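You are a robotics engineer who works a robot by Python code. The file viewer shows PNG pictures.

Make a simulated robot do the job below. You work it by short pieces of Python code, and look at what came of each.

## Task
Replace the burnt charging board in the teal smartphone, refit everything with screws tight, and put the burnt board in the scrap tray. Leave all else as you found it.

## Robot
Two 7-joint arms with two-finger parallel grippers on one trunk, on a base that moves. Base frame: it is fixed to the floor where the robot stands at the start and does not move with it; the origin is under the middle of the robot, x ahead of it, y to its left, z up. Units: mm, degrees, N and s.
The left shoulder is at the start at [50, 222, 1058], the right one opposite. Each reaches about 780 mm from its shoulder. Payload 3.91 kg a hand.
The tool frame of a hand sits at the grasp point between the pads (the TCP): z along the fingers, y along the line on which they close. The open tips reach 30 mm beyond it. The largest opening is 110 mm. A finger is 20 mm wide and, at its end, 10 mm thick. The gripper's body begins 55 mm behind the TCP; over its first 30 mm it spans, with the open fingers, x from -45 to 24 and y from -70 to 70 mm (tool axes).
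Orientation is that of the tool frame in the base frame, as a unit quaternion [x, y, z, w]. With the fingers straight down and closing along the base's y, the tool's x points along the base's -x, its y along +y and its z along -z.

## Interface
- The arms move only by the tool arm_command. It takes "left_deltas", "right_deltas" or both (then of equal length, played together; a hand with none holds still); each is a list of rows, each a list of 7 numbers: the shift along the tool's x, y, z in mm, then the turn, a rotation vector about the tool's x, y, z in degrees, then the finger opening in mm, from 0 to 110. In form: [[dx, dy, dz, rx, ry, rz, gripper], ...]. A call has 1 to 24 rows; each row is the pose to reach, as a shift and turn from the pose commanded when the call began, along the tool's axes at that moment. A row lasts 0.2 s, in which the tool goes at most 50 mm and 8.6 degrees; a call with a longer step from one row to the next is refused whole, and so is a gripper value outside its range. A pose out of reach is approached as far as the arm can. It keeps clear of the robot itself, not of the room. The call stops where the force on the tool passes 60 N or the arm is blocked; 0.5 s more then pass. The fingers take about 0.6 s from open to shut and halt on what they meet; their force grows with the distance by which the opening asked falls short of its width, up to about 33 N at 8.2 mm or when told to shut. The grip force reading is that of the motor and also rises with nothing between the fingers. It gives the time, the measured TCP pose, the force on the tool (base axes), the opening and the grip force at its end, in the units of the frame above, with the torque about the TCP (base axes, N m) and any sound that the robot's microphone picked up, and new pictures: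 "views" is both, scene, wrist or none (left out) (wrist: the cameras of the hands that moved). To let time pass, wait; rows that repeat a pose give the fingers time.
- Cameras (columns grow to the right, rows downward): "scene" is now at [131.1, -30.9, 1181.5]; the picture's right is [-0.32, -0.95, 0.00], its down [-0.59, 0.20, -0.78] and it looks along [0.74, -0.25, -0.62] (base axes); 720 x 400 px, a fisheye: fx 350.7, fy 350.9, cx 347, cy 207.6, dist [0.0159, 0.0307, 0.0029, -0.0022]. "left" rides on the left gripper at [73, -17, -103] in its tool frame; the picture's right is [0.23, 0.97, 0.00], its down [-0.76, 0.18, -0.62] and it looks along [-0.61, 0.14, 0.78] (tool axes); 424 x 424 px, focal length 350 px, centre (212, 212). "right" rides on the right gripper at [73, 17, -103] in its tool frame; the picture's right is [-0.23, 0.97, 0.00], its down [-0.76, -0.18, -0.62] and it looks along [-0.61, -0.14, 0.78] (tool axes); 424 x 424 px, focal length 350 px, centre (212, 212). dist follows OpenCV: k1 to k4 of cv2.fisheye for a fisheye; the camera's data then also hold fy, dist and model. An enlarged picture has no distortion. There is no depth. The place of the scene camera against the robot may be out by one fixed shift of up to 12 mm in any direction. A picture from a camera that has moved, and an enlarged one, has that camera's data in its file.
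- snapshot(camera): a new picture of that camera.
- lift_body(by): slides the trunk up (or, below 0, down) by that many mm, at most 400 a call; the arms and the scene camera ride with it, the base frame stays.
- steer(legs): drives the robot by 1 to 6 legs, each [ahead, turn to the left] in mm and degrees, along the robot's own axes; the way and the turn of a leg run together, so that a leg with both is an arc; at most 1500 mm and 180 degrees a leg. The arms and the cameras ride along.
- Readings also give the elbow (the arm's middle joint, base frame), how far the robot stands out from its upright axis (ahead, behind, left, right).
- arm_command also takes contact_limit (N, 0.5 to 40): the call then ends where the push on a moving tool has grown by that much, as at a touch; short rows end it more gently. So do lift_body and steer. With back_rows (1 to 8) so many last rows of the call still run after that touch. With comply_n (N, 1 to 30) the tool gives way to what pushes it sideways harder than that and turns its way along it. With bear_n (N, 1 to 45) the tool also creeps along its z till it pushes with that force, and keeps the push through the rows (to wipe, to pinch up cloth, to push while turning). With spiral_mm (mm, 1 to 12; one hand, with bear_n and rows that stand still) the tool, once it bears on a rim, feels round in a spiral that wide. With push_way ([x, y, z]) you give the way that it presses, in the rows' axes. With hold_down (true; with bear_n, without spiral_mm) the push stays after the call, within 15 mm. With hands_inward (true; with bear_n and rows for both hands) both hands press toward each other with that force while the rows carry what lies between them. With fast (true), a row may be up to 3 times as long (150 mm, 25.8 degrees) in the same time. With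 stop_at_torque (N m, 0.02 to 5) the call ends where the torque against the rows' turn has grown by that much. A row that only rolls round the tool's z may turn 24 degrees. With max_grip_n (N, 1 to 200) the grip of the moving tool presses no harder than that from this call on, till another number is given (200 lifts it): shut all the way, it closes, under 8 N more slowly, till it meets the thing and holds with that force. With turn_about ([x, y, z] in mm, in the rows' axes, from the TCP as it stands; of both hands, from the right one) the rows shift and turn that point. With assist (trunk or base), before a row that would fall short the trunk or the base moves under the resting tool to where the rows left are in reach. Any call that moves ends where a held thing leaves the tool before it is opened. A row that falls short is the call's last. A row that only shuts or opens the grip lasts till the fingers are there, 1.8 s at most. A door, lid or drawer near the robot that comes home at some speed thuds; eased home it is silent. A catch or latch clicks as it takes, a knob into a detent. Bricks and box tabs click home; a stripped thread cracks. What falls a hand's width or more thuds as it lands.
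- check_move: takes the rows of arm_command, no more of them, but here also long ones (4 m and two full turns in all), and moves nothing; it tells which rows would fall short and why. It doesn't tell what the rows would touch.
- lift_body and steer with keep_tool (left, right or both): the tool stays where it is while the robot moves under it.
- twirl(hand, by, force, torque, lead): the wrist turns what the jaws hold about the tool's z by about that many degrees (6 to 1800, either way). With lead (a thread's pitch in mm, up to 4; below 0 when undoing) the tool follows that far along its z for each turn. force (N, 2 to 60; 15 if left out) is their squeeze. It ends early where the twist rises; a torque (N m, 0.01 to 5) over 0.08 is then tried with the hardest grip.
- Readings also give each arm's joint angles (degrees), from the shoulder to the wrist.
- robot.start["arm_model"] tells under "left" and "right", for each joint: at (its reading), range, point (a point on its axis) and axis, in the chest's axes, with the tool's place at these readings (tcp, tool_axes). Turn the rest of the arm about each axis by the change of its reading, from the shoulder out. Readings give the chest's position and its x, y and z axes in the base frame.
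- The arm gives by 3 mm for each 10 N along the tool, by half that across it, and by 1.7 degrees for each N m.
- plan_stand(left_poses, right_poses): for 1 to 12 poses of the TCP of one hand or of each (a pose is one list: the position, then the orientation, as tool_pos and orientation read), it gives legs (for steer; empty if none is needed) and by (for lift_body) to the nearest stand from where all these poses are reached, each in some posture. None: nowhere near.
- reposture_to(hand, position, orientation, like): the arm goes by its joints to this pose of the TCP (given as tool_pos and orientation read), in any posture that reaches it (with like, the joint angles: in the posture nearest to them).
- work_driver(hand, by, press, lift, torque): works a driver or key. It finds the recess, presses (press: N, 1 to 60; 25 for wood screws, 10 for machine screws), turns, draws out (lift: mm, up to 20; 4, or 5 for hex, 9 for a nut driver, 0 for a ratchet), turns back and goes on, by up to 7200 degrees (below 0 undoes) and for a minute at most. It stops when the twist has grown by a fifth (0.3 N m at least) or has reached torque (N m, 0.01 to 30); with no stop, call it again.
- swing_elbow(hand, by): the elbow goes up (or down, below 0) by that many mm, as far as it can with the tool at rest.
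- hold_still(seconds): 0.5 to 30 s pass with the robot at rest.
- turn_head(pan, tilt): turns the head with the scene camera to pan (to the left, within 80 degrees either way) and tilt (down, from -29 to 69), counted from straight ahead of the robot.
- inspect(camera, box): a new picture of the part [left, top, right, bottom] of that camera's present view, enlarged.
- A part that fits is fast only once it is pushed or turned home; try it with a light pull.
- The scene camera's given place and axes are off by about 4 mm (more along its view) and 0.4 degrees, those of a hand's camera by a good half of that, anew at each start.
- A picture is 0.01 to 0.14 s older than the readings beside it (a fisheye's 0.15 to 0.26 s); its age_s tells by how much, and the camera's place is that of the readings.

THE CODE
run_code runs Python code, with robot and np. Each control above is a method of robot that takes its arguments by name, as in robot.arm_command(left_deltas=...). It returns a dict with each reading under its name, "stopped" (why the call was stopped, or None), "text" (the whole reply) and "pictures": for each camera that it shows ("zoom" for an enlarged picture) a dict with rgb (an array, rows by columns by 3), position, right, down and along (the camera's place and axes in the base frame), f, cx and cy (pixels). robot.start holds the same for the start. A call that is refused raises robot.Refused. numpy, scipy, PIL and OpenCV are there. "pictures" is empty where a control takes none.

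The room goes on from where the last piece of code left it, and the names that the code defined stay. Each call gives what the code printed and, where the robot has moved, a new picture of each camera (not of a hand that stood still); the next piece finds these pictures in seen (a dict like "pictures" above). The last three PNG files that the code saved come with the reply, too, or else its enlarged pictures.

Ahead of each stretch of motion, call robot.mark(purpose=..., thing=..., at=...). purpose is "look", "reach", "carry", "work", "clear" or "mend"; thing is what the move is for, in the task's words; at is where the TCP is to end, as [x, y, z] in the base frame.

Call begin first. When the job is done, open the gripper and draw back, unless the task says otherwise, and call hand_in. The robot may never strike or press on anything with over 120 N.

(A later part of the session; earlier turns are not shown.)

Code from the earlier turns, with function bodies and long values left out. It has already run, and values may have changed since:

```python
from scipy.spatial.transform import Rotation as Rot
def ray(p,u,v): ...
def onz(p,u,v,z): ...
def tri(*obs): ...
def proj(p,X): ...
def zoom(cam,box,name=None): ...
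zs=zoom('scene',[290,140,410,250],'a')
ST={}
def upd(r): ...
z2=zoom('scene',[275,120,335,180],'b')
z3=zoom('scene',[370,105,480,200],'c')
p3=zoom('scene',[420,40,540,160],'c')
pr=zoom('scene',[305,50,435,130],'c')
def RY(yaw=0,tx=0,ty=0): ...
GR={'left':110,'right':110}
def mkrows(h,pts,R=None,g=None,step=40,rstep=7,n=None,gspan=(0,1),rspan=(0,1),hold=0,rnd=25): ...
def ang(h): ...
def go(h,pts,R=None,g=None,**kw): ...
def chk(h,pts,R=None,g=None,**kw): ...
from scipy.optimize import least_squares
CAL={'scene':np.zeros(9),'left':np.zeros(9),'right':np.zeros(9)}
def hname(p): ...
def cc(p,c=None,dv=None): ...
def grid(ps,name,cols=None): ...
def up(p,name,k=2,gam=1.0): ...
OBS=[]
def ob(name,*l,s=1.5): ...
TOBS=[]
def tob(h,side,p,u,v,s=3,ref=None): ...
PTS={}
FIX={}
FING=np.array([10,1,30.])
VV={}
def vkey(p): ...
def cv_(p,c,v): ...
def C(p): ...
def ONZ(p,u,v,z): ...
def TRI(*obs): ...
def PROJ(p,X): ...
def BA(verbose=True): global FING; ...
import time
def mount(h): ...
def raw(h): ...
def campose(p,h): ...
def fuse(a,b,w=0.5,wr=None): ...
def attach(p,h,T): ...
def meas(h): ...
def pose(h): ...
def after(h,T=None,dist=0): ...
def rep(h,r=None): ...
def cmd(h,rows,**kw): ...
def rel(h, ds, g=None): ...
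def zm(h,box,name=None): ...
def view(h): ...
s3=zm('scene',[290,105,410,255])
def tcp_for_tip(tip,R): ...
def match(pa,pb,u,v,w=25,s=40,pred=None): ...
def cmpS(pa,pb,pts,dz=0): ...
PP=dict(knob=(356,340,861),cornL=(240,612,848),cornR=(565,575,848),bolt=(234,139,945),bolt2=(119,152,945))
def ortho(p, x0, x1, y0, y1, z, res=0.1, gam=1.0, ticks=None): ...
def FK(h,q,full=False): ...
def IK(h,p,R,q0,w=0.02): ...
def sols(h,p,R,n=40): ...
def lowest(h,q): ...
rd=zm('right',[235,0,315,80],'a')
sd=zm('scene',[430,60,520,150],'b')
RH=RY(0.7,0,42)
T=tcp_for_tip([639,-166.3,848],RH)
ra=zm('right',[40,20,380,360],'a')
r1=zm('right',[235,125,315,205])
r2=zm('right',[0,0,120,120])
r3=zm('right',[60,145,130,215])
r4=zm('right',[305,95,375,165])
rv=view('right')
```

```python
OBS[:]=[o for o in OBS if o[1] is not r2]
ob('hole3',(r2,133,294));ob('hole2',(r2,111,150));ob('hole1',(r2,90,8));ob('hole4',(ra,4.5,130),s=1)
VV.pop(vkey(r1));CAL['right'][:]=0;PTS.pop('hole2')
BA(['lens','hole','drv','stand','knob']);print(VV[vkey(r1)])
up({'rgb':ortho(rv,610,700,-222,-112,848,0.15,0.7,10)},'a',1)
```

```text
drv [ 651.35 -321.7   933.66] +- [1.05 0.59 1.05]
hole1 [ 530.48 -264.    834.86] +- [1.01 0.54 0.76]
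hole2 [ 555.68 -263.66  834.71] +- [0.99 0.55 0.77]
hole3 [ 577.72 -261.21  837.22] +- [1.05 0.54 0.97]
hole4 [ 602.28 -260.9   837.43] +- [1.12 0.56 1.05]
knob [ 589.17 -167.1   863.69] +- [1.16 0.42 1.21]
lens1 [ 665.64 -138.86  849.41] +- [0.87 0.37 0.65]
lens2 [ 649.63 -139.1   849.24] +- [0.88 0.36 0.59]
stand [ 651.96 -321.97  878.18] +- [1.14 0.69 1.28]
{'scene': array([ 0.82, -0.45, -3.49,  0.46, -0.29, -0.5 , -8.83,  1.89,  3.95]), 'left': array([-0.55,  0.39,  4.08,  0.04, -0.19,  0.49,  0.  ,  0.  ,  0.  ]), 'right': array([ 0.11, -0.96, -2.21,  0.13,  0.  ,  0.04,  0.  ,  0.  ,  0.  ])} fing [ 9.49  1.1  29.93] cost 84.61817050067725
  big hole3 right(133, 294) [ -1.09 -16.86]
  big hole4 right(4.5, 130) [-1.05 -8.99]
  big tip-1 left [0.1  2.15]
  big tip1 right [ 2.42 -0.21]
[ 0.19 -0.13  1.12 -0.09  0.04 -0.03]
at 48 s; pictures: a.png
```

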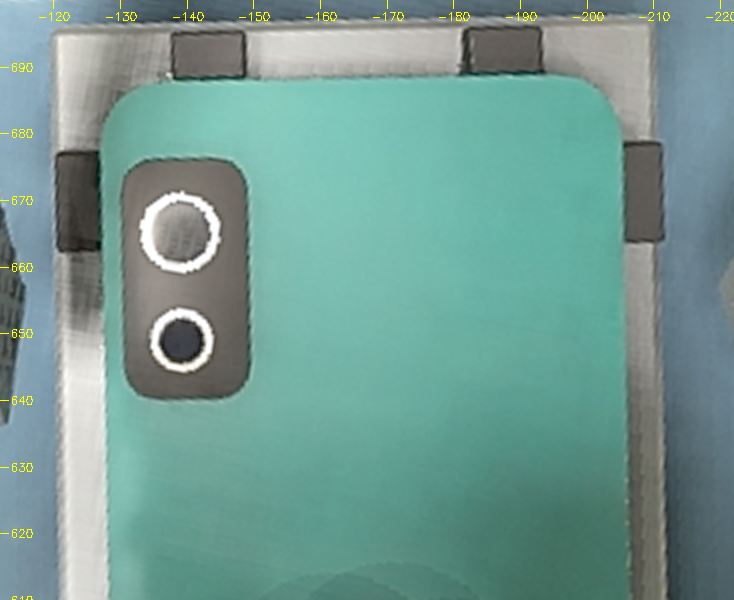

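```python
def BA(verbose=True,reset=False):
    global FING
    if reset: VV.clear()
    names=sorted({o[0] for o in OBS});ni={n:i for i,n in enumerate(names)}
    for n in names:
        if n not in PTS or reset: PTS[n]=TRI(*[(o[1],o[2],o[3]) for o in OBS if o[0]==n])[0]
    keys=sorted({vkey(o[1]) for o in OBS}|{vkey(o[5]) for o in TOBS}|{(o[0],)+tuple(np.round(o[3],1)) for o in TOBS})
    ki={k:i for i,k in enumerate(keys)}
    pics=[o[1] for o in OBS]+[o[5] for o in TOBS];N=len(OBS)
    hi=np.array([{'scene':0,'left':1,'right':2}[p['h']] for p in pics]);vi=np.array([ki[vkey(p)] for p in pics])
    A=np.array([np.array([p['right'],p['down'],p['along']]).T for p in pics]);pos=np.array([p['position'] for p in pics])
    org=np.array([p['position'] if p['h']=='scene' else p['tcp'] for p in pics])
    uv=np.array([o[2:4] for o in OBS]+[o[6:8] for o in TOBS],float);sg=np.array([o[4] for o in OBS]+[o[8] for o in TOBS],float)
    ff=np.array([p['f'] for p in pics]);c0=np.array([[p['cx'],p['cy']] for p in pics])
    pi=np.array([ni[o[0]] for o in OBS]);tv=np.array([ki[(o[0],)+tuple(np.round(o[3],1))] for o in TOBS])
    tt=np.array([o[3] for o in TOBS]);tR=np.array([o[4].as_matrix() for o in TOBS]);ts=np.array([o[1] for o in TOBS]);tg_=np.array([o[2] for o in TOBS])
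    SV=np.array([[.3,.3,.3,.04,.04,.04] if k[0]=='scene' else [.6,.6,.6,.1,.1,.1] for k in keys])
    def unp(x): return np.array([x[:9],np.r_[x[9:15],0,0,0],np.r_[x[15:21],0,0,0]]),x[21:24],x[24:24+3*len(names)].reshape(-1,3),x[24+3*len(names):].reshape(-1,6)
    mv=lambda M,v:np.einsum('nij,nj->ni',M,v)
    def res(x,det=False):
        c,fg,P,V=unp(x)
        Rc=Rot.from_rotvec(c[:,3:6],degrees=True).as_matrix();Rv=Rot.from_rotvec(V[:,3:],degrees=True).as_matrix()
        o=org+mv(Rv[vi],pos+mv(A,c[hi,:3])+c[hi,6:9]-org)+V[vi,:3];B=Rv[vi]@A@Rc[hi]
        loc=np.c_[np.full(len(ts),fg[0]),ts*(tg_/2+fg[1]),np.full(len(ts),fg[2])]
        X=np.vstack([P[pi],tt+V[tv,:3]+mv(Rv[tv]@tR,loc)])
        d=np.einsum('nji,nj->ni',B,X-o);e=(c0+ff[:,None]*d[:,:2]/d[:,2:]-uv)/sg[:,None]
        if det: return e
        r=[e.ravel(),x[:3]/3,x[3:6]/.35,x[6:9]/6,x[9:12]/1.7,x[12:15]/.2,x[15:18]/1.7,x[18:21]/.2,(fg-[10,1,30])/[1,1,.7],(V/SV).ravel()]
        for n,(X_,S) in FIX.items(): r.append((P[ni[n]]-X_)/S)
        return np.concatenate(r)
    x0=np.r_[CAL['scene'],CAL['left'][:6],CAL['right'][:6],FING,np.ravel([PTS[n] for n in names]),np.ravel([VV.get(k,np.zeros(6)) for k in keys])]
    s=least_squares(res,x0,x_scale='jac',max_nfev=15)
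    s=least_squares(res,s.x,loss='soft_l1',f_scale=2.5,x_scale='jac',max_nfev=15)
    c,fg,P,V=unp(s.x);CAL.update(dict(zip(('scene','left','right'),c)));FING=fg
    for k,v in zip(keys,V): VV[k]=v
    sd=np.sqrt(np.diag(np.linalg.inv(s.jac.T@s.jac)))
    for i,n in enumerate(names):
        PTS[n]=P[i]
        if verbose is True or (verbose and any(n.startswith(a) for a in verbose)): print(n,P[i],'+-',sd[24+3*i:27+3*i])
    print(CAL,'fing',fg,'cost',s.cost)
    for o,e in zip([o[0]+' '+o[1]['h']+str(o[2:4]) for o in OBS]+['tip%d '%o[1]+o[5]['h'] for o in TOBS],res(s.x,True)):
        if np.linalg.norm(e)>2.3: print('  big',o,e)
t=time.time();BA(True,True);print(time.time()-t,VV[vkey(r1)])
up({'rgb':ortho(rv,610,700,-222,-112,848,0.15,0.7,10)},'a',1)
```

```text
batA [560.19 136.67 829.04] +- [1.29 0.86 1.58]
batB [627.    89.01 828.53] +- [1.46 0.8  1.53]
drv [ 651.25 -321.03  932.44] +- [1.01 0.54 0.96]
hole1 [ 530.45 -263.25  833.94] +- [0.97 0.5  0.7 ]
hole2 [ 555.45 -262.75  833.93] +- [0.94 0.5  0.71]
hole3 [ 580.35 -262.22  833.88] +- [0.88 0.45 0.68]
hole4 [ 605.27 -261.79  833.93] +- [0.9  0.46 0.73]
knob [ 590.21 -166.99  862.39] +- [1.09 0.4  1.14]
lens1 [ 665.01 -138.58  849.29] +- [0.83 0.35 0.63]
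lens2 [ 649.02 -138.83  849.21] +- [0.84 0.34 0.57]
rlA [709.05  20.03 827.96] +- [1.83 0.75 1.56]
rlB [707.8   70.12 828.04] +- [1.89 0.86 1.64]
rrA [ 711.67 -239.77  828.76] +- [2.33 0.88 1.8 ]
spud [ 663.51 -388.13  828.56] +- [1.59 1.05 1.5 ]
stand [ 651.83 -321.17  877.25] +- [1.1  0.65 1.2 ]
{'scene': array([ 1.33, -1.  , -3.36,  0.44, -0.42, -0.4 , -8.1 ,  1.53,  2.21]), 'left': array([-0.46,  0.05,  5.47,  0.07, -0.11,  0.03,  0.  ,  0.  ,  0.  ]), 'right': array([ 0.12, -1.35, -2.07,  0.09,  0.1 ,  0.04,  0.  ,  0.  ,  0.  ])} fing [ 9.66  0.9  29.99] cost 20.59219547150567
0.3063645362854004 [-0.31 -0.14  0.02 -0.    0.    0.02]
at 48 s; pictures: a.png
```

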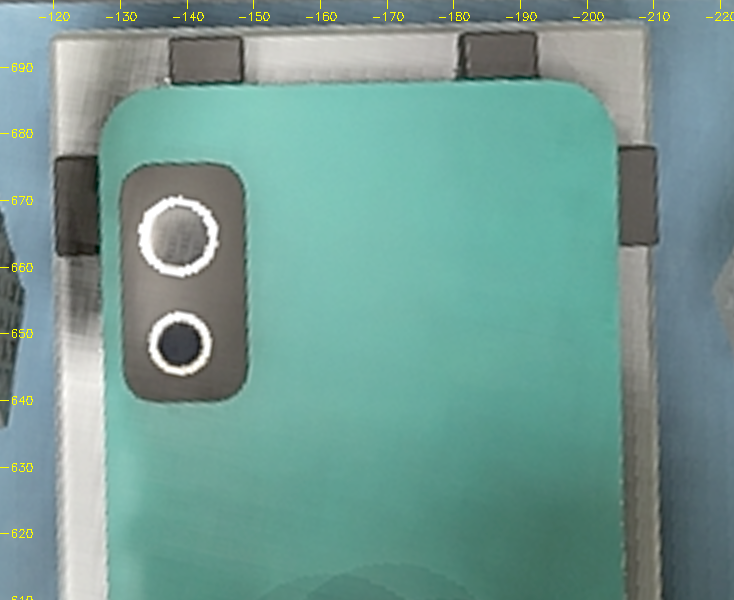

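```python
RH=RY(1.0,0,42)
T=tcp_for_tip([636,-166.3,847],RH);print(T)
r=go('right',[T],RH,86,step=8,contact_limit=6)
rb=view('right')
if not r['stopped']:
    r=cmd('right',rel('right',[[0,0,0]]*3,[72,60,60]))
print(ST['left_ft_force'],ST['left_tool_pos'])
rc=view('right');up(rc,'a',2,0.8)
```

```text
[ 656.07 -166.3   869.29]
right read [ 656.1 -166.7  868.7] [ 0.94 -0.11 41.84] F [0.0, 0.2, 0.3] T [-0.03, -0.01, 0.0] gap 85.6 gf 0.2 t 50.3 stopped: None
   meas-cmd [ 1.37 -0.39 -0.38] est [ 656.59 -166.45  869.15] [ 0.97 -0.05 41.94]
right read [ 656.1 -166.7  868.7] [ 0.94 -0.11 41.84] F [1.3, 0.0, 0.3] T [-0.01, 0.0, 0.04] gap 77.5 gf 33.1 t 51.3 stopped: None
   > left_mean force: [0.07, 0.07, -0.27]
   > right_mean force: [0.23, 0.12, -0.17]
   meas-cmd [ 0.85 -0.25 -0.24] est [ 656.84 -166.52  869.08] [ 0.96 -0.07 41.91]
[0.5, 0.6, 0.9] [590.6, -167.4, 878.7]
at 51 s; pictures: scene, right, a.png
```

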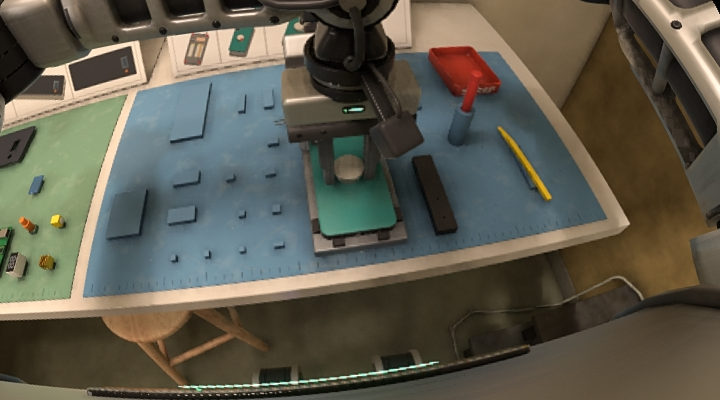

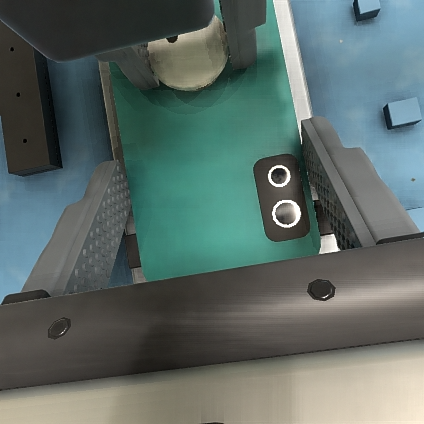

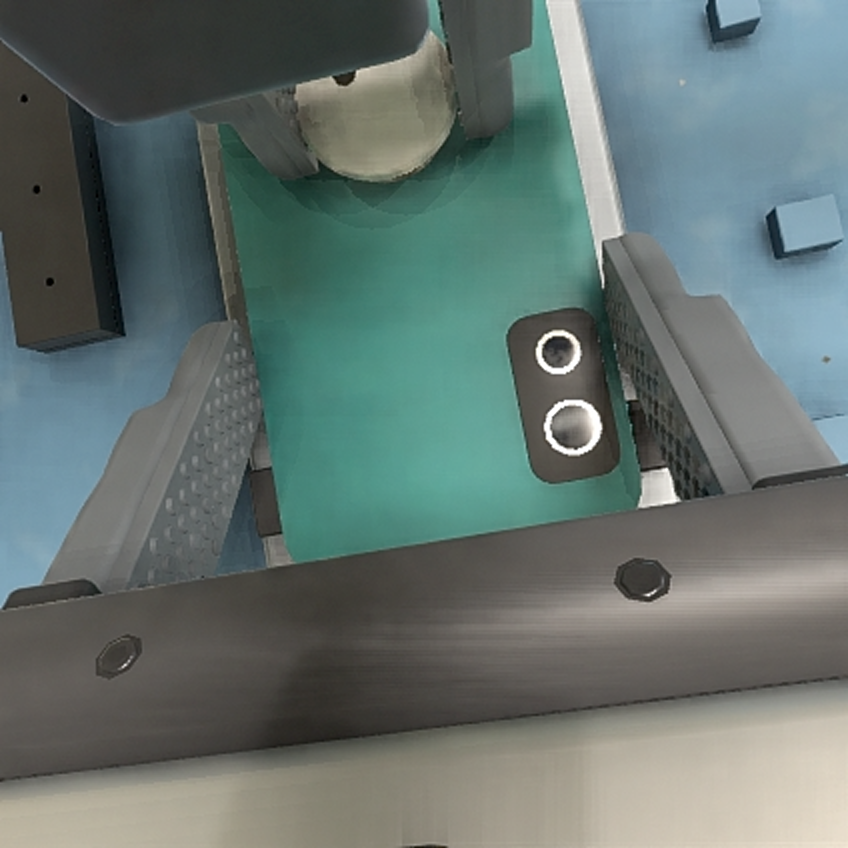

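```python
def cmd2(L,Rr,**kw):
    n=max(len(L),len(Rr));L=L+[L[-1]]*(n-len(L));Rr=Rr+[Rr[-1]]*(n-len(Rr))
    P={h:pose(h) for h in('left','right')}
    r=upd(robot.arm_command(left_deltas=L,right_deltas=Rr,**kw))
    for h,rows in(('left',L),('right',Rr)):
        GR[h]=rows[-1][6];rep(h,r if h=='right' else None);l=np.array(rows[-1]);p0,R0=P[h]
        if r['stopped']: after(h)
        else: after(h,(p0+R0.apply(l[:3]),R0*Rot.from_rotvec(l[3:6],degrees=True)),np.linalg.norm(l[:3]))
    return r
COVER_GRASP=pose('left');hg=view('left')
robot.mark(purpose='work',thing='back cover of the teal smartphone',at=[590,-167,884])
r=cmd2(rel('left',[[0,0,d] for d in (0,0.5,1.5,2.5,3.5,4.5,4.5,4.5,4.5)]),rel('right',[[0,0,-d] for d in (1.5,3,4.5,5.5,6.5,7,7,7,7)]))
s7=zm('scene',[290,105,410,255],'a')
cmpS(s3,s7,PP,0)
```

```text
left read [ 589.5 -168.   880.6] [ 0.11 -0.11 -0.23] F [2.3, -0.7, -6.4] T [-0.01, 0.02, -0.03] gap 32.1 gf 33.0 t 53.2 stopped: None
   meas-cmd [-0.44  0.02 -1.86] est [ 590.11 -166.81  882.85] [ 0.1  -0.04 -0.2 ]
right read [ 656.1 -166.6  868.5] [ 1.04 -0.16 42.2 ] F [0.2, -1.5, 16.6] T [-0.11, 0.14, 0.05] gap 77.5 gf 33.5 t 53.2 stopped: None
   > left_mean force: [2.24, -0.42, -6.67]
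   > right_mean force: [-0.25, -1.94, 16.76]
   > heard: pop
   meas-cmd [-0.21  0.21  6.72] est [ 656.84 -166.52  862.08] [ 0.96 -0.07 41.91]
knob [-0.07 -5.93  0.9 ] [ 1.97 -0.31  0.  ]
cornL [-1.26 -7.26  0.87] [1.86 0.11 0.  ]
cornR [-0.2  -8.29  0.94] [ 2.08 -0.57  0.  ]
bolt [-1.73 -4.25  0.95] [1.52 0.17 0.  ]
bolt2 [-1.21 -4.81  0.97] [1.64 0.2  0.  ]
at 53 s; pictures: scene, a.png
```

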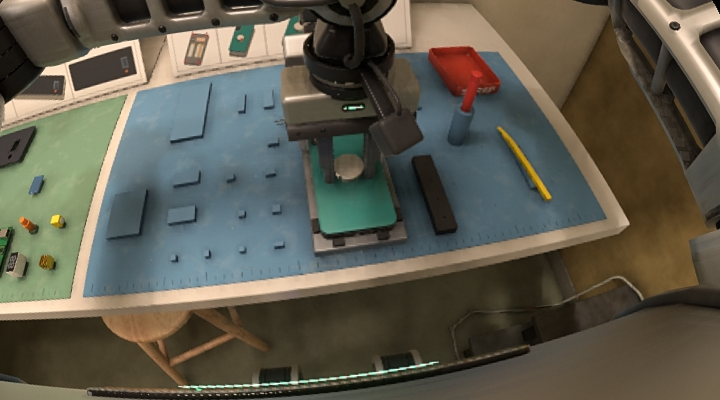

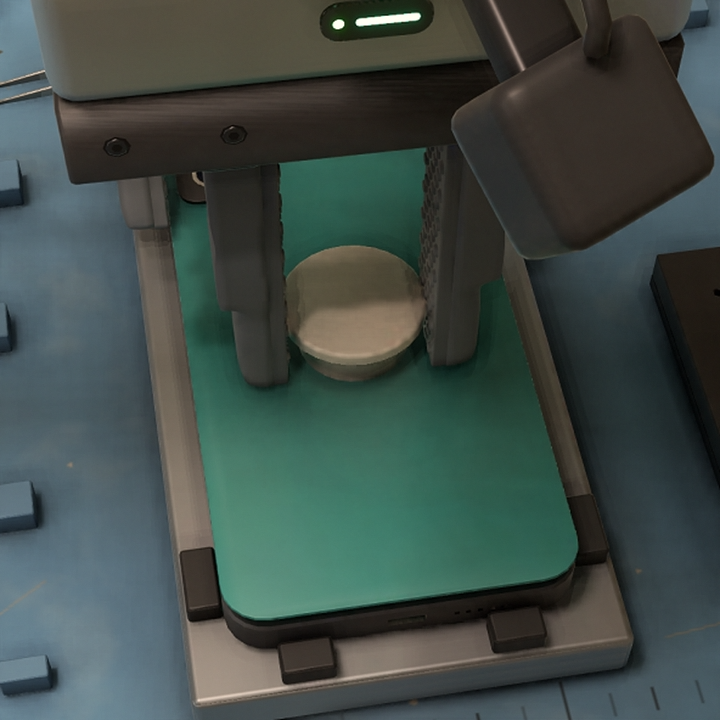

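```python
robot.mark(purpose='clear',thing='frame of the teal smartphone',at=[705,-166.5,925])
Rr=rel('right',[[0,0,2.5],[0,0,4.5],[0,0,4.5],[0,0,5.5],[2,0,10],[9,0,19],[20,0,32],[33,0,46],[43,0,57],[48,0,63]],[60,60,88,92,94,94,94,94,94,94])
L=rel('left',[[0,0,d] for d in (-0.5,-1,-1,-1,0,2,5,8,11,12)])
r=cmd2(L,Rr)
s8=zm('scene',[290,105,410,255],'a');rv=view('right');up(rv,'b',2,0.8)
```

```text
left read [ 589.9 -166.6  894.2] [ 0.   -0.11 -0.46] F [0.4, -0.1, -0.1] T [0.03, 0.02, 0.01] gap 32.1 gf 33.0 t 55.9 stopped: None
   meas-cmd [-0.33 -0.07 -0.63] est [ 589.98 -166.84  894.61] [ 0.08 -0.07 -0.28]
right read [ 703.5 -165.5  924.2] [ 1.06  0.2  42.2 ] F [0.6, 0.4, 0.1] T [-0.01, -0.01, 0.01] gap 94.3 gf 0.0 t 55.9 stopped: None
   meas-cmd [-0.75  0.21 -0.64] est [ 704.63 -166.46  924.9 ] [ 1.01  0.02 41.99]
at 56 s; pictures: scene, right, left, a.png, b.png
```

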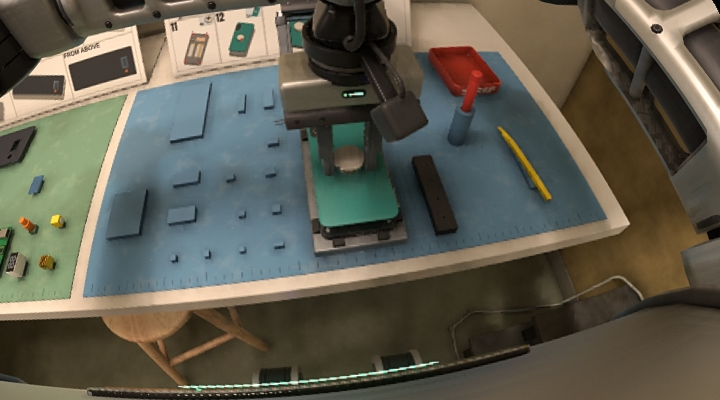

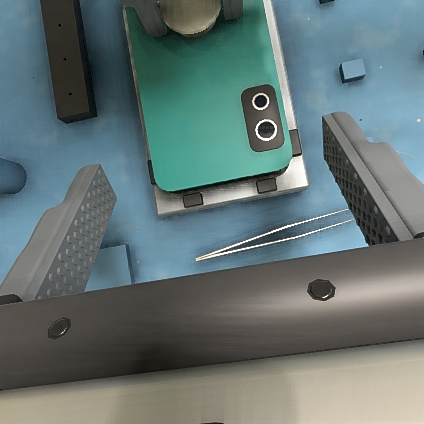

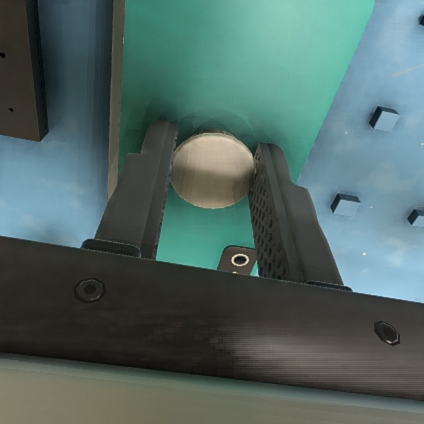

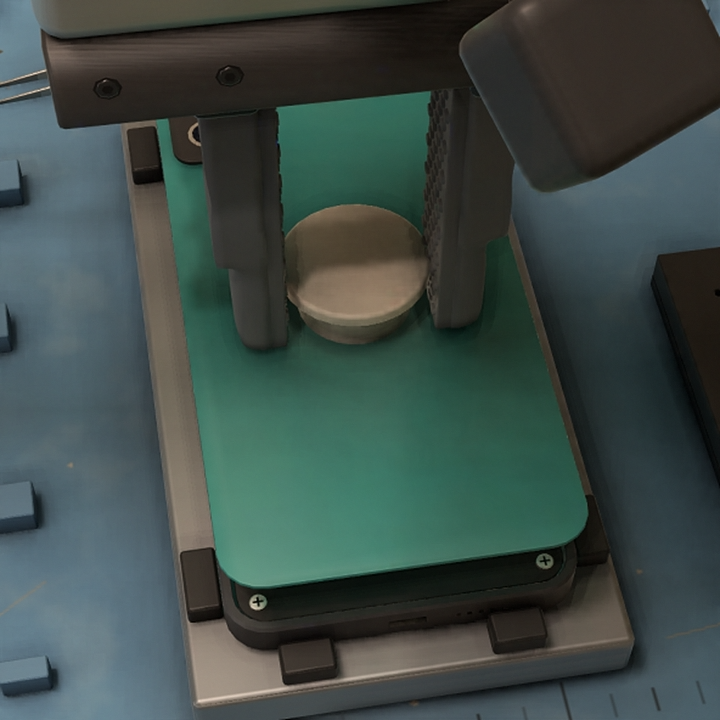

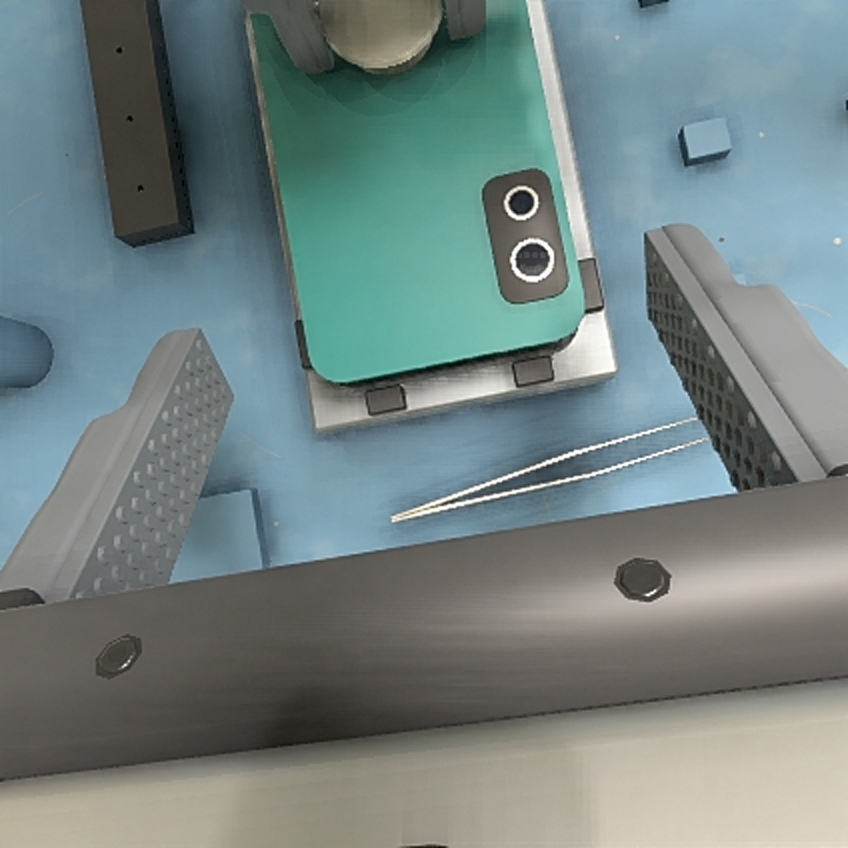

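```python
L=mkrows('left',[[590,-160,918],[587,113,905],[587,113,866]],RY(0,0,-1.2),n=13)
Rr=mkrows('right',[[715,-215,985],[651.3,-321,985],[651.3,-321,975]],RY(0),36,n=13,rspan=(0.1,0.85))
print(robot.check_move(left_deltas=L,right_deltas=Rr)['text'])
robot.mark(purpose='carry',thing='back cover',at=[587,113,860])
r=cmd2(L,Rr)
print(ST['right_joint angles'],ST['left_joint angles'])
sp=zm('scene',[290,105,420,250],'a')
```

```text
every row is in reach
left read [586.4 113.2 864.9] [-0.11 -0.23 -1.03] F [-0.1, 0.0, -1.3] T [0.0, 0.05, 0.03] gap 32.1 gf 33.2 t 59.1 stopped: None
   meas-cmd [ 0.16 -0.04 -0.25] est [587.07 112.98 865.89] [-0.04 -0.09 -1.15]
right read [ 648.8 -320.8  975.9] [ 0.23  0.   -0.23] F [-0.2, -0.2, -0.2] T [-0.01, 0.03, 0.0] gap 36.0 gf 0.1 t 59.1 stopped: None
   meas-cmd [-1.22 -0.13  0.79] est [ 650.92 -321.04  975.25] [ 0.06  0.01 -0.07]
[134.8, 43.9, -124.5, 110.0, -61.1, 79.8, -127.2] [89.7, 66.8, -89.5, 130.9, -90.8, 89.6, -115.2]
at 59 s; pictures: scene, right, left, a.png
```

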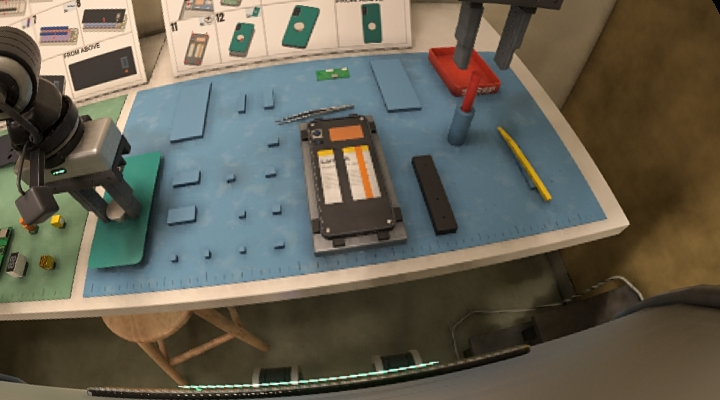

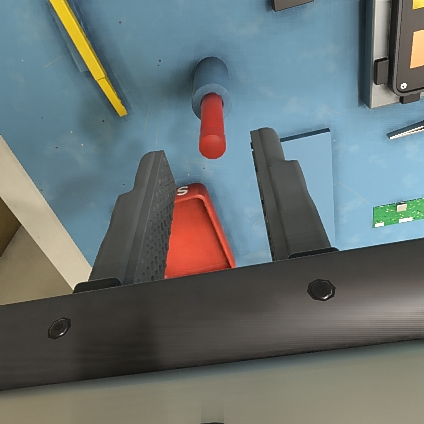

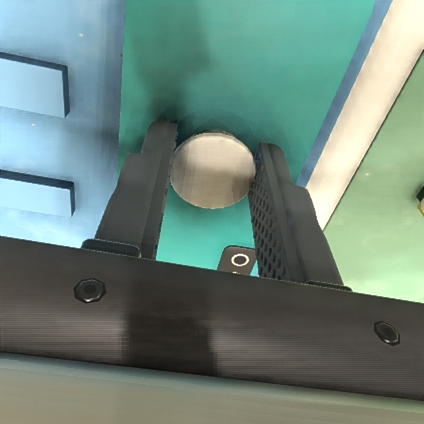

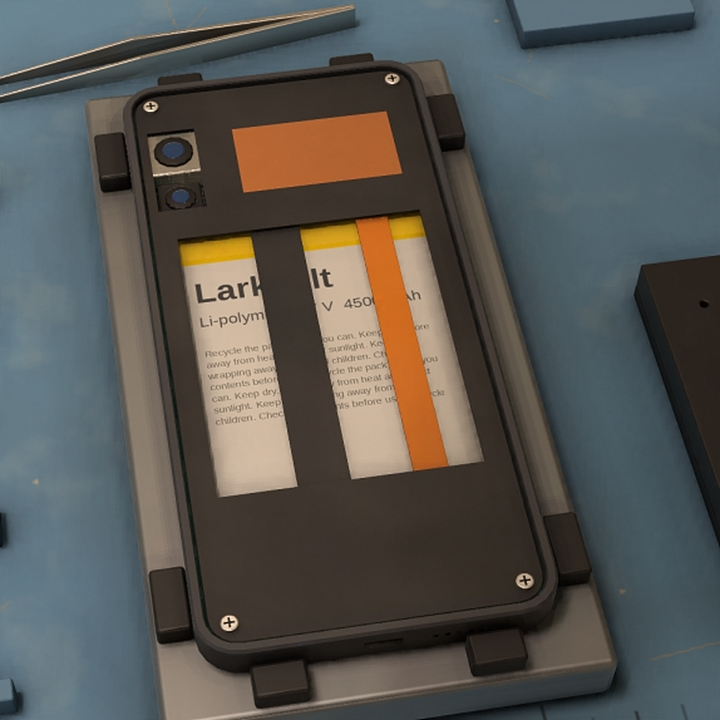

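```python
r=cmd('left',rel('left',[[0,0,-d] for d in (1.5,3,4,5,6,7,8,9)]),contact_limit=2)
COVER_PUT=pose('left');hput=view('left')
m1=zm('scene',[300,108,385,170]);m2=zm('scene',[310,180,405,245]);up(m1,'a',1,0.55);up(m2,'b',1,0.55)
rd2=zm('right',[160,60,270,170],'c')
```

```text
left read [587.5 113.3 860.2] [-0.11 -0.23 -1.03] F [0.7, 1.0, -0.4] T [0.01, 0.02, 0.0] gap 32.1 gf 32.6 t 60.9 stopped: stopped in row 7 (left hand): the force on the tool changed by as much as was asked; the commanded pose now lies on the row's line, as far along as the tool got
   > stopped in row 7 (left hand): the force on the tool changed by as much as was asked; the commanded pose now lies on the row's line, as far along as the tool got
   est [587.67 113.93 860.61]
at 61 s; pictures: scene, left, a.png, b.png, c.png
```

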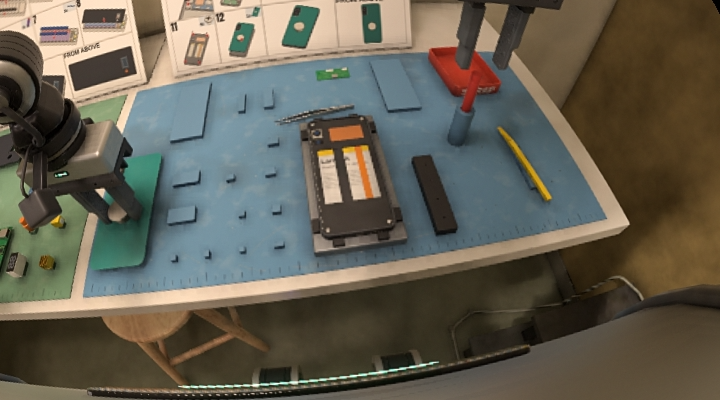

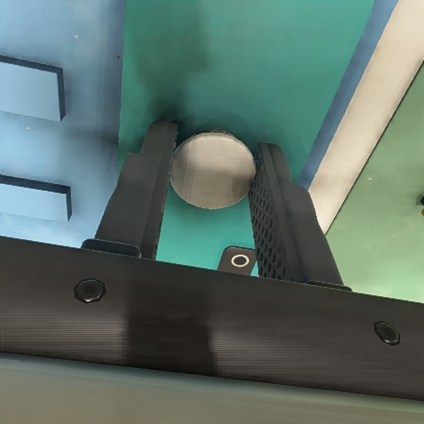

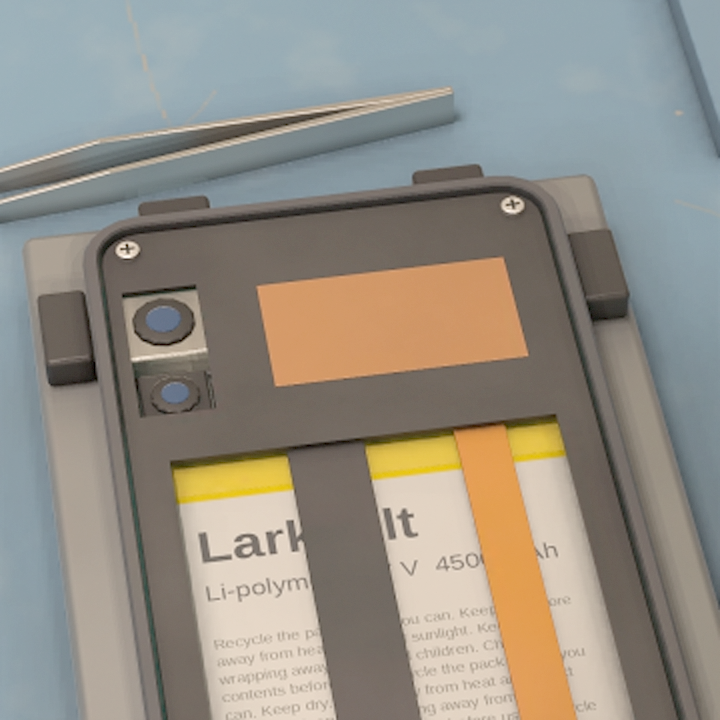

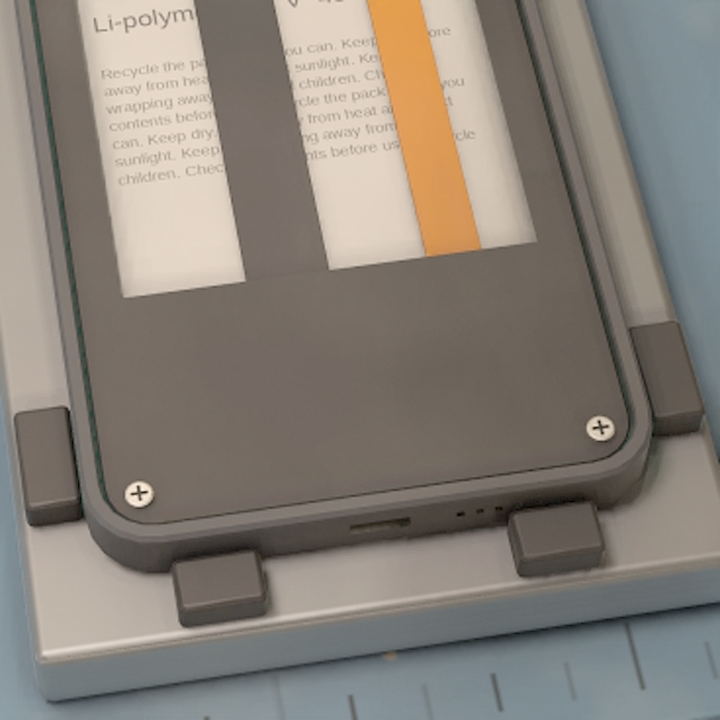

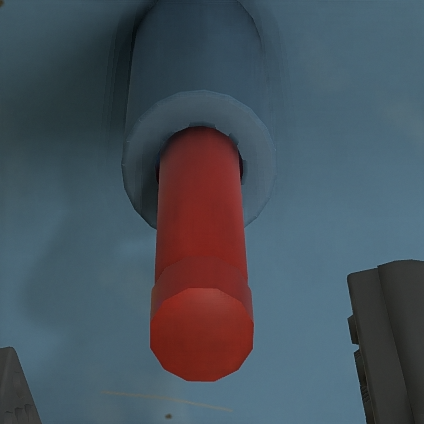

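```python
rs=zm('right',[354,50,424,120],'a');rt=zm('right',[130,105,300,275]);r5=zm('right',[130,125,200,195]);r6=zm('right',[225,105,295,175]);grid([r5,r6],'b')
rb_=zm('right',[354,175,424,245],'c')
ob('drv',(rd2,202,335));ob('stand',(rd2,198,163),s=3)
print(ONZ(m1,127,249,846),ONZ(m1,512,205,846),ONZ(m2,139,493,846),ONZ(m2,600,428,846))
```

```text
[ 679.86 -133.31  846.  ] [ 680.8  -196.25  846.  ] [ 527.16 -136.13  846.  ] [ 528.15 -199.13  846.  ]
at 61 s; pictures: a.png, b.png, c.png
```

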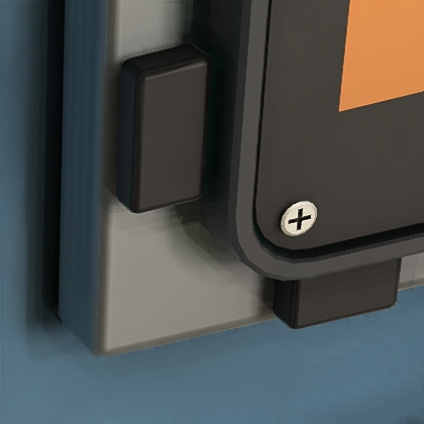

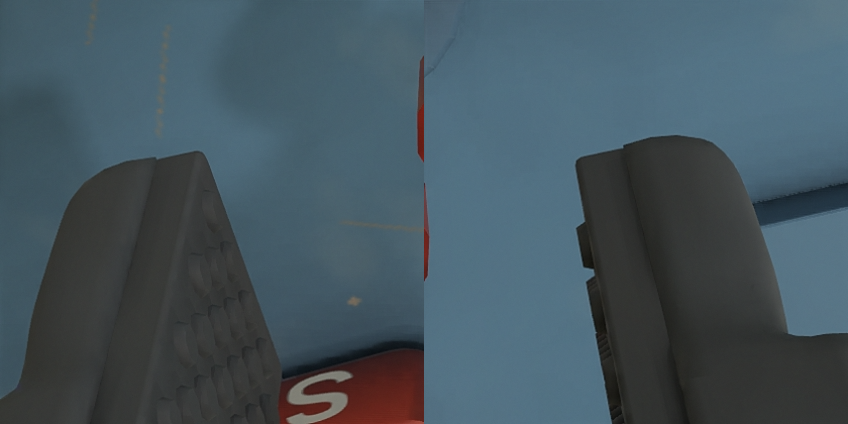

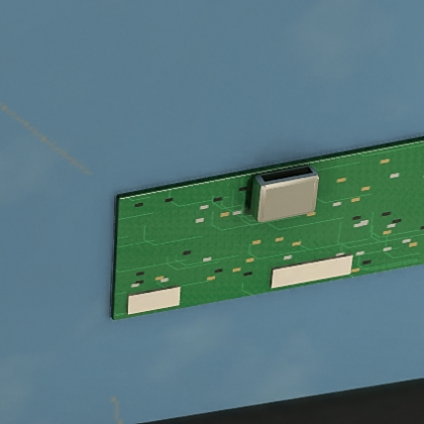

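```python
tob('right',-1,r5,201,152);tob('right',1,r6,153,158)
nb=zm('scene',[300,45,370,105],'a')
ob('scFR',(rs,299.5,218),(m1,512,205))
ob('nbNR',(rb_,119,198),(pr,251,308),(z2,514,293),s=2);ob('nbFR',(rb_,114,319),(pr,239,255),(z2,494,256),s=2)
BA(['drv','stand','sc','nb','hole']);print(VV[vkey(rd2)],pose('right')[0])
```

```text
drv [ 651.25 -320.77  932.44] +- [0.93 0.41 0.9 ]
hole1 [ 530.43 -263.11  834.03] +- [0.93 0.46 0.67]
hole2 [ 555.42 -262.62  834.01] +- [0.91 0.47 0.68]
hole3 [ 580.32 -262.09  833.97] +- [0.86 0.41 0.66]
hole4 [ 605.22 -261.66  834.01] +- [0.88 0.43 0.7 ]
nbFR [ 829.26 -200.85  822.27] +- [1.8  0.58 1.43]
nbNR [ 804.82 -200.92  821.48] +- [1.62 0.56 1.34]
scFR [ 681.74 -196.55  844.73] +- [1.1  0.52 1.24]
stand [ 651.62 -320.94  877.28] +- [1.   0.51 1.14]
{'scene': array([ 1.31, -1.07, -3.07,  0.43, -0.43, -0.43, -8.15,  1.4 ,  2.15]), 'left': array([-0.45,  0.  ,  5.58,  0.07, -0.11,  0.03,  0.  ,  0.  ,  0.  ]), 'right': array([-0.05, -1.33, -2.12,  0.1 ,  0.14,  0.09,  0.  ,  0.  ,  0.  ])} fing [ 9.71  0.87 29.94] cost 22.831011957899488
[ 0.01 -0.22 -0.    0.02 -0.02 -0.01] [ 650.92 -321.04  975.25]
at 61 s; pictures: a.png
```

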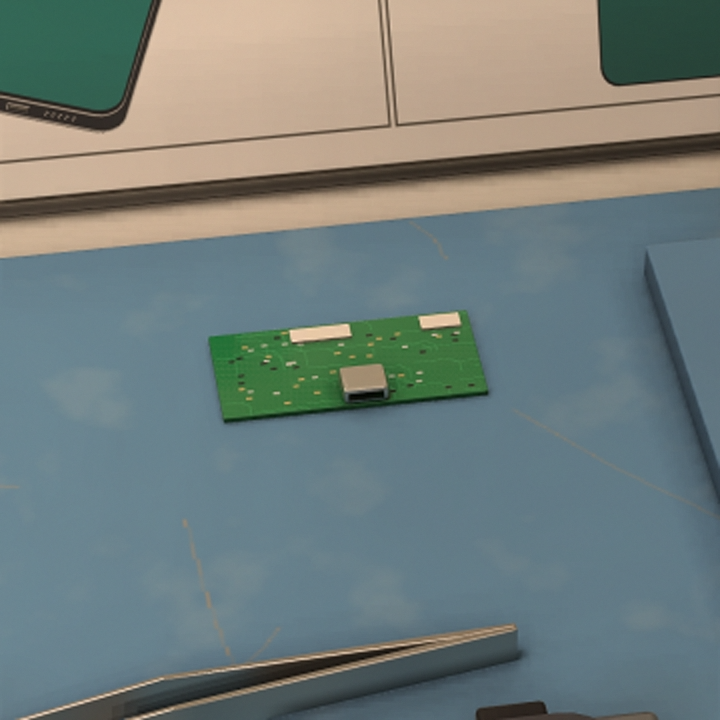

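```python
robot.mark(purpose='reach',thing='screwdriver',at=[651.4,-320.6,915])
L=rel('left',[[0,0,0],[0,0,0.5],[0,0,4],[0,0,14],[0,0,28],[0,0,42],[0,0,53],[0,0,58]],[38,46,48,48,48,48,48,48])
Rr=mkrows('right',[[651.4,-320.6,955],[651.4,-320.6,915]],RY(0),24,n=8)
r=cmd2(L,Rr)
g0=zm('right',[150,130,280,260])
r=cmd('right',rel('right',[[0,0,0]]*2,[0,0]))
g1=zm('right',[150,130,280,260]);grid([g0,g1],'a');DRV_GRASP=pose('right')
g2=zm('scene',[425,65,515,155],'b')
```

```text
left read [588.5 114.1 919.3] [-0.11 -0.   -1.15] F [0.6, 0.0, -0.5] T [0.01, 0.0, -0.02] gap 48.4 gf 0.1 t 62.9 stopped: None
   meas-cmd [ 0.68 -0.13  1.  ] est [588.02 113.87 919.12] [-0.06 -0.07 -1.08]
right read [ 650.6 -321.8  915.8] [ 0.34 -0.11 -0.23] F [-0.2, 0.2, 0.3] T [-0.02, 0.01, 0.02] gap 27.6 gf 0.0 t 62.9 stopped: None
   meas-cmd [-0.48 -0.65  0.6 ] est [ 651.27 -320.77  915.16] [ 0.09 -0.04 -0.07]
right read [ 650.7 -321.9  915.7] [ 0.34  0.   -0.23] F [-0.1, -0.3, -1.3] T [-0.04, 0.0, 0.02] gap 10.9 gf 32.4 t 63.6 stopped: None
   > left_mean force: [0.03, 0.06, 0.24]
   > right_mean force: [0.16, -0.41, 0.09]
   meas-cmd [-0.28 -0.54  0.36] est [ 651.21 -320.9   915.24] [ 0.16 -0.05 -0.11]
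at 64 s; pictures: scene, right, left, a.png, b.png
```

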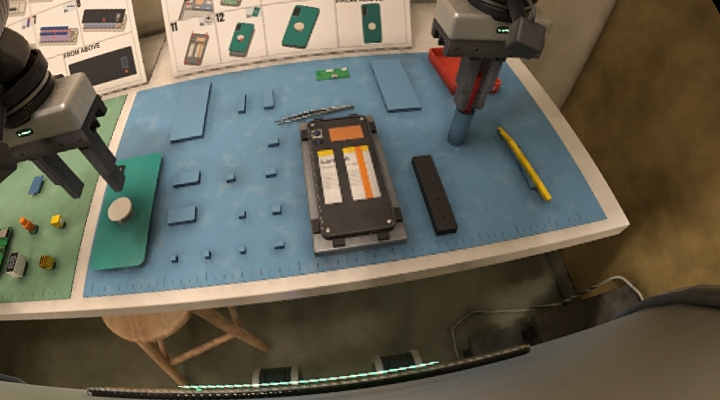

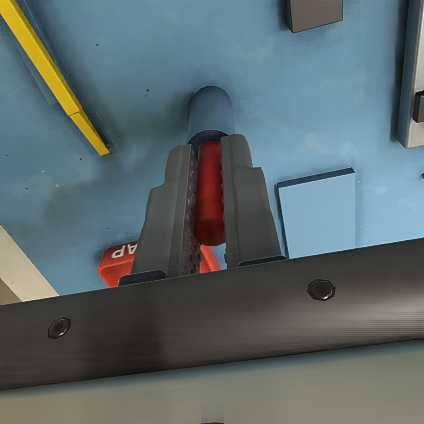

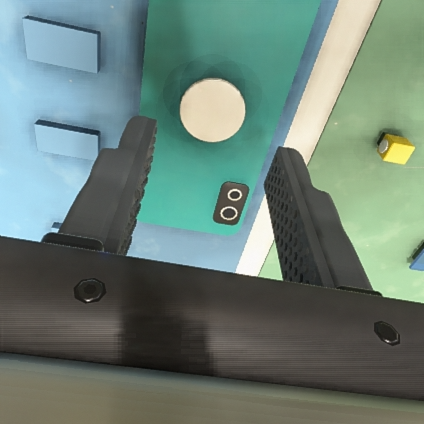

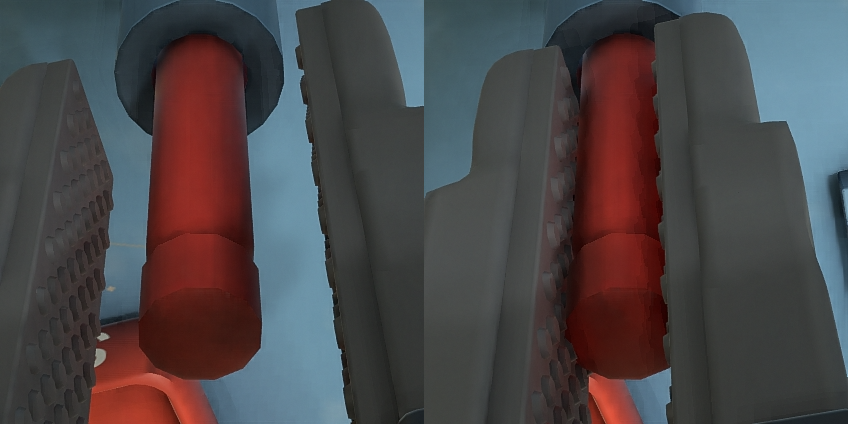

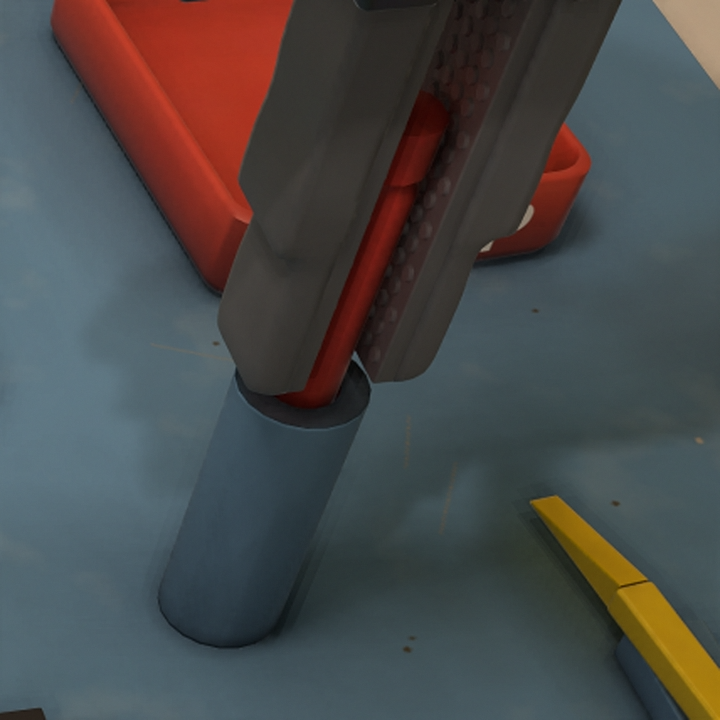

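```python
robot.mark(purpose='carry',thing='screwdriver',at=[681.7,-196.5,962])
p=pose('right')[0]
r=go('right',[[p[0],p[1],995],[681.7,-196.5,985],[681.7,-196.5,962]],RY(0),0,step=25,rnd=14)
t1=zm('right',[160,50,270,160],'a');t2=zm('scene',[325,70,405,140],'b')
```

```text
right read [ 681.7 -196.1  963.6] [ 0.34  0.   -0.23] F [-0.2, -0.2, 0.1] T [0.01, 0.01, 0.0] gap 10.9 gf 33.4 t 66.4 stopped: None
   meas-cmd [-0.42  0.37  1.41] est [ 681.59 -196.4   962.37] [ 0.08 -0.   -0.06]
at 66 s; pictures: scene, right, a.png, b.png
```

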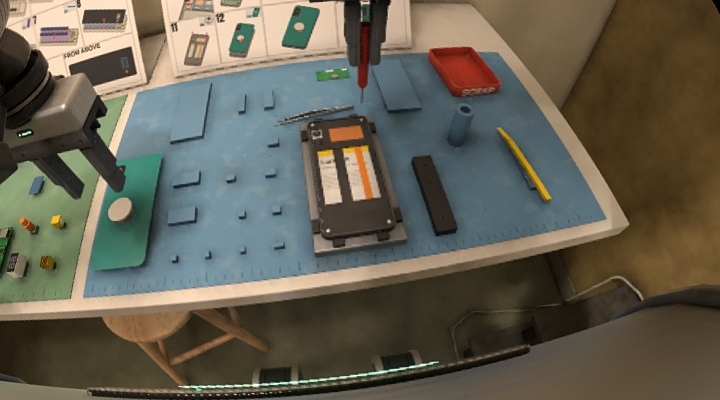

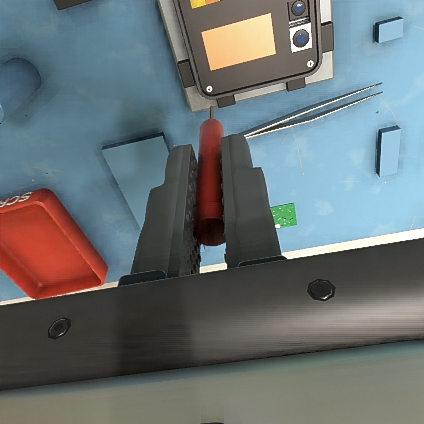

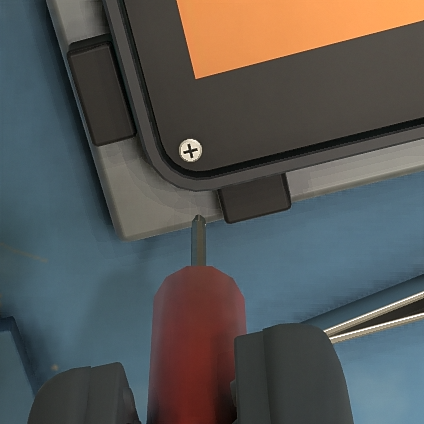

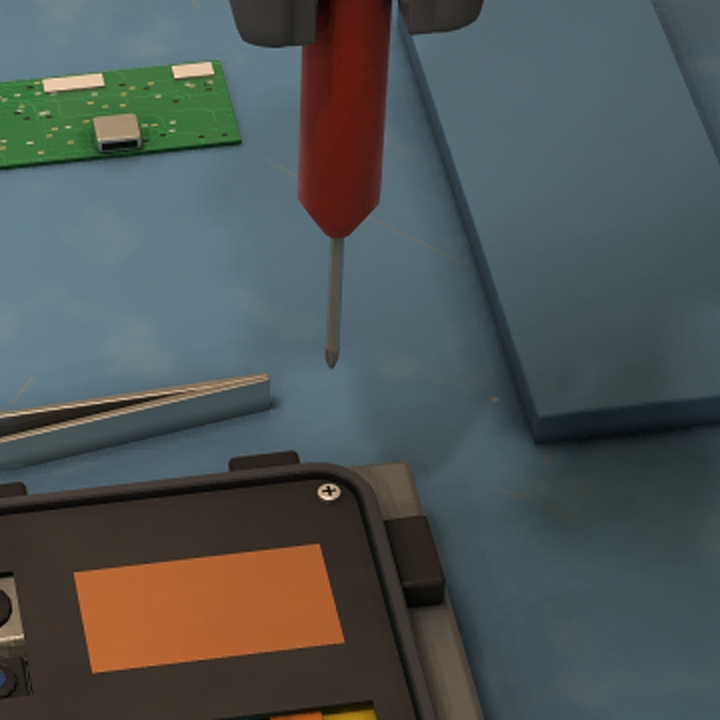

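```python
t3=zm('right',[178,62,248,132]);t4=zm('right',[270,0,340,70]);grid([t3,t4],'a')
up({'rgb':t3['rgb'][120:330,100:310]},'b',4)
```

```text
at 66 s; pictures: a.png, b.png
```

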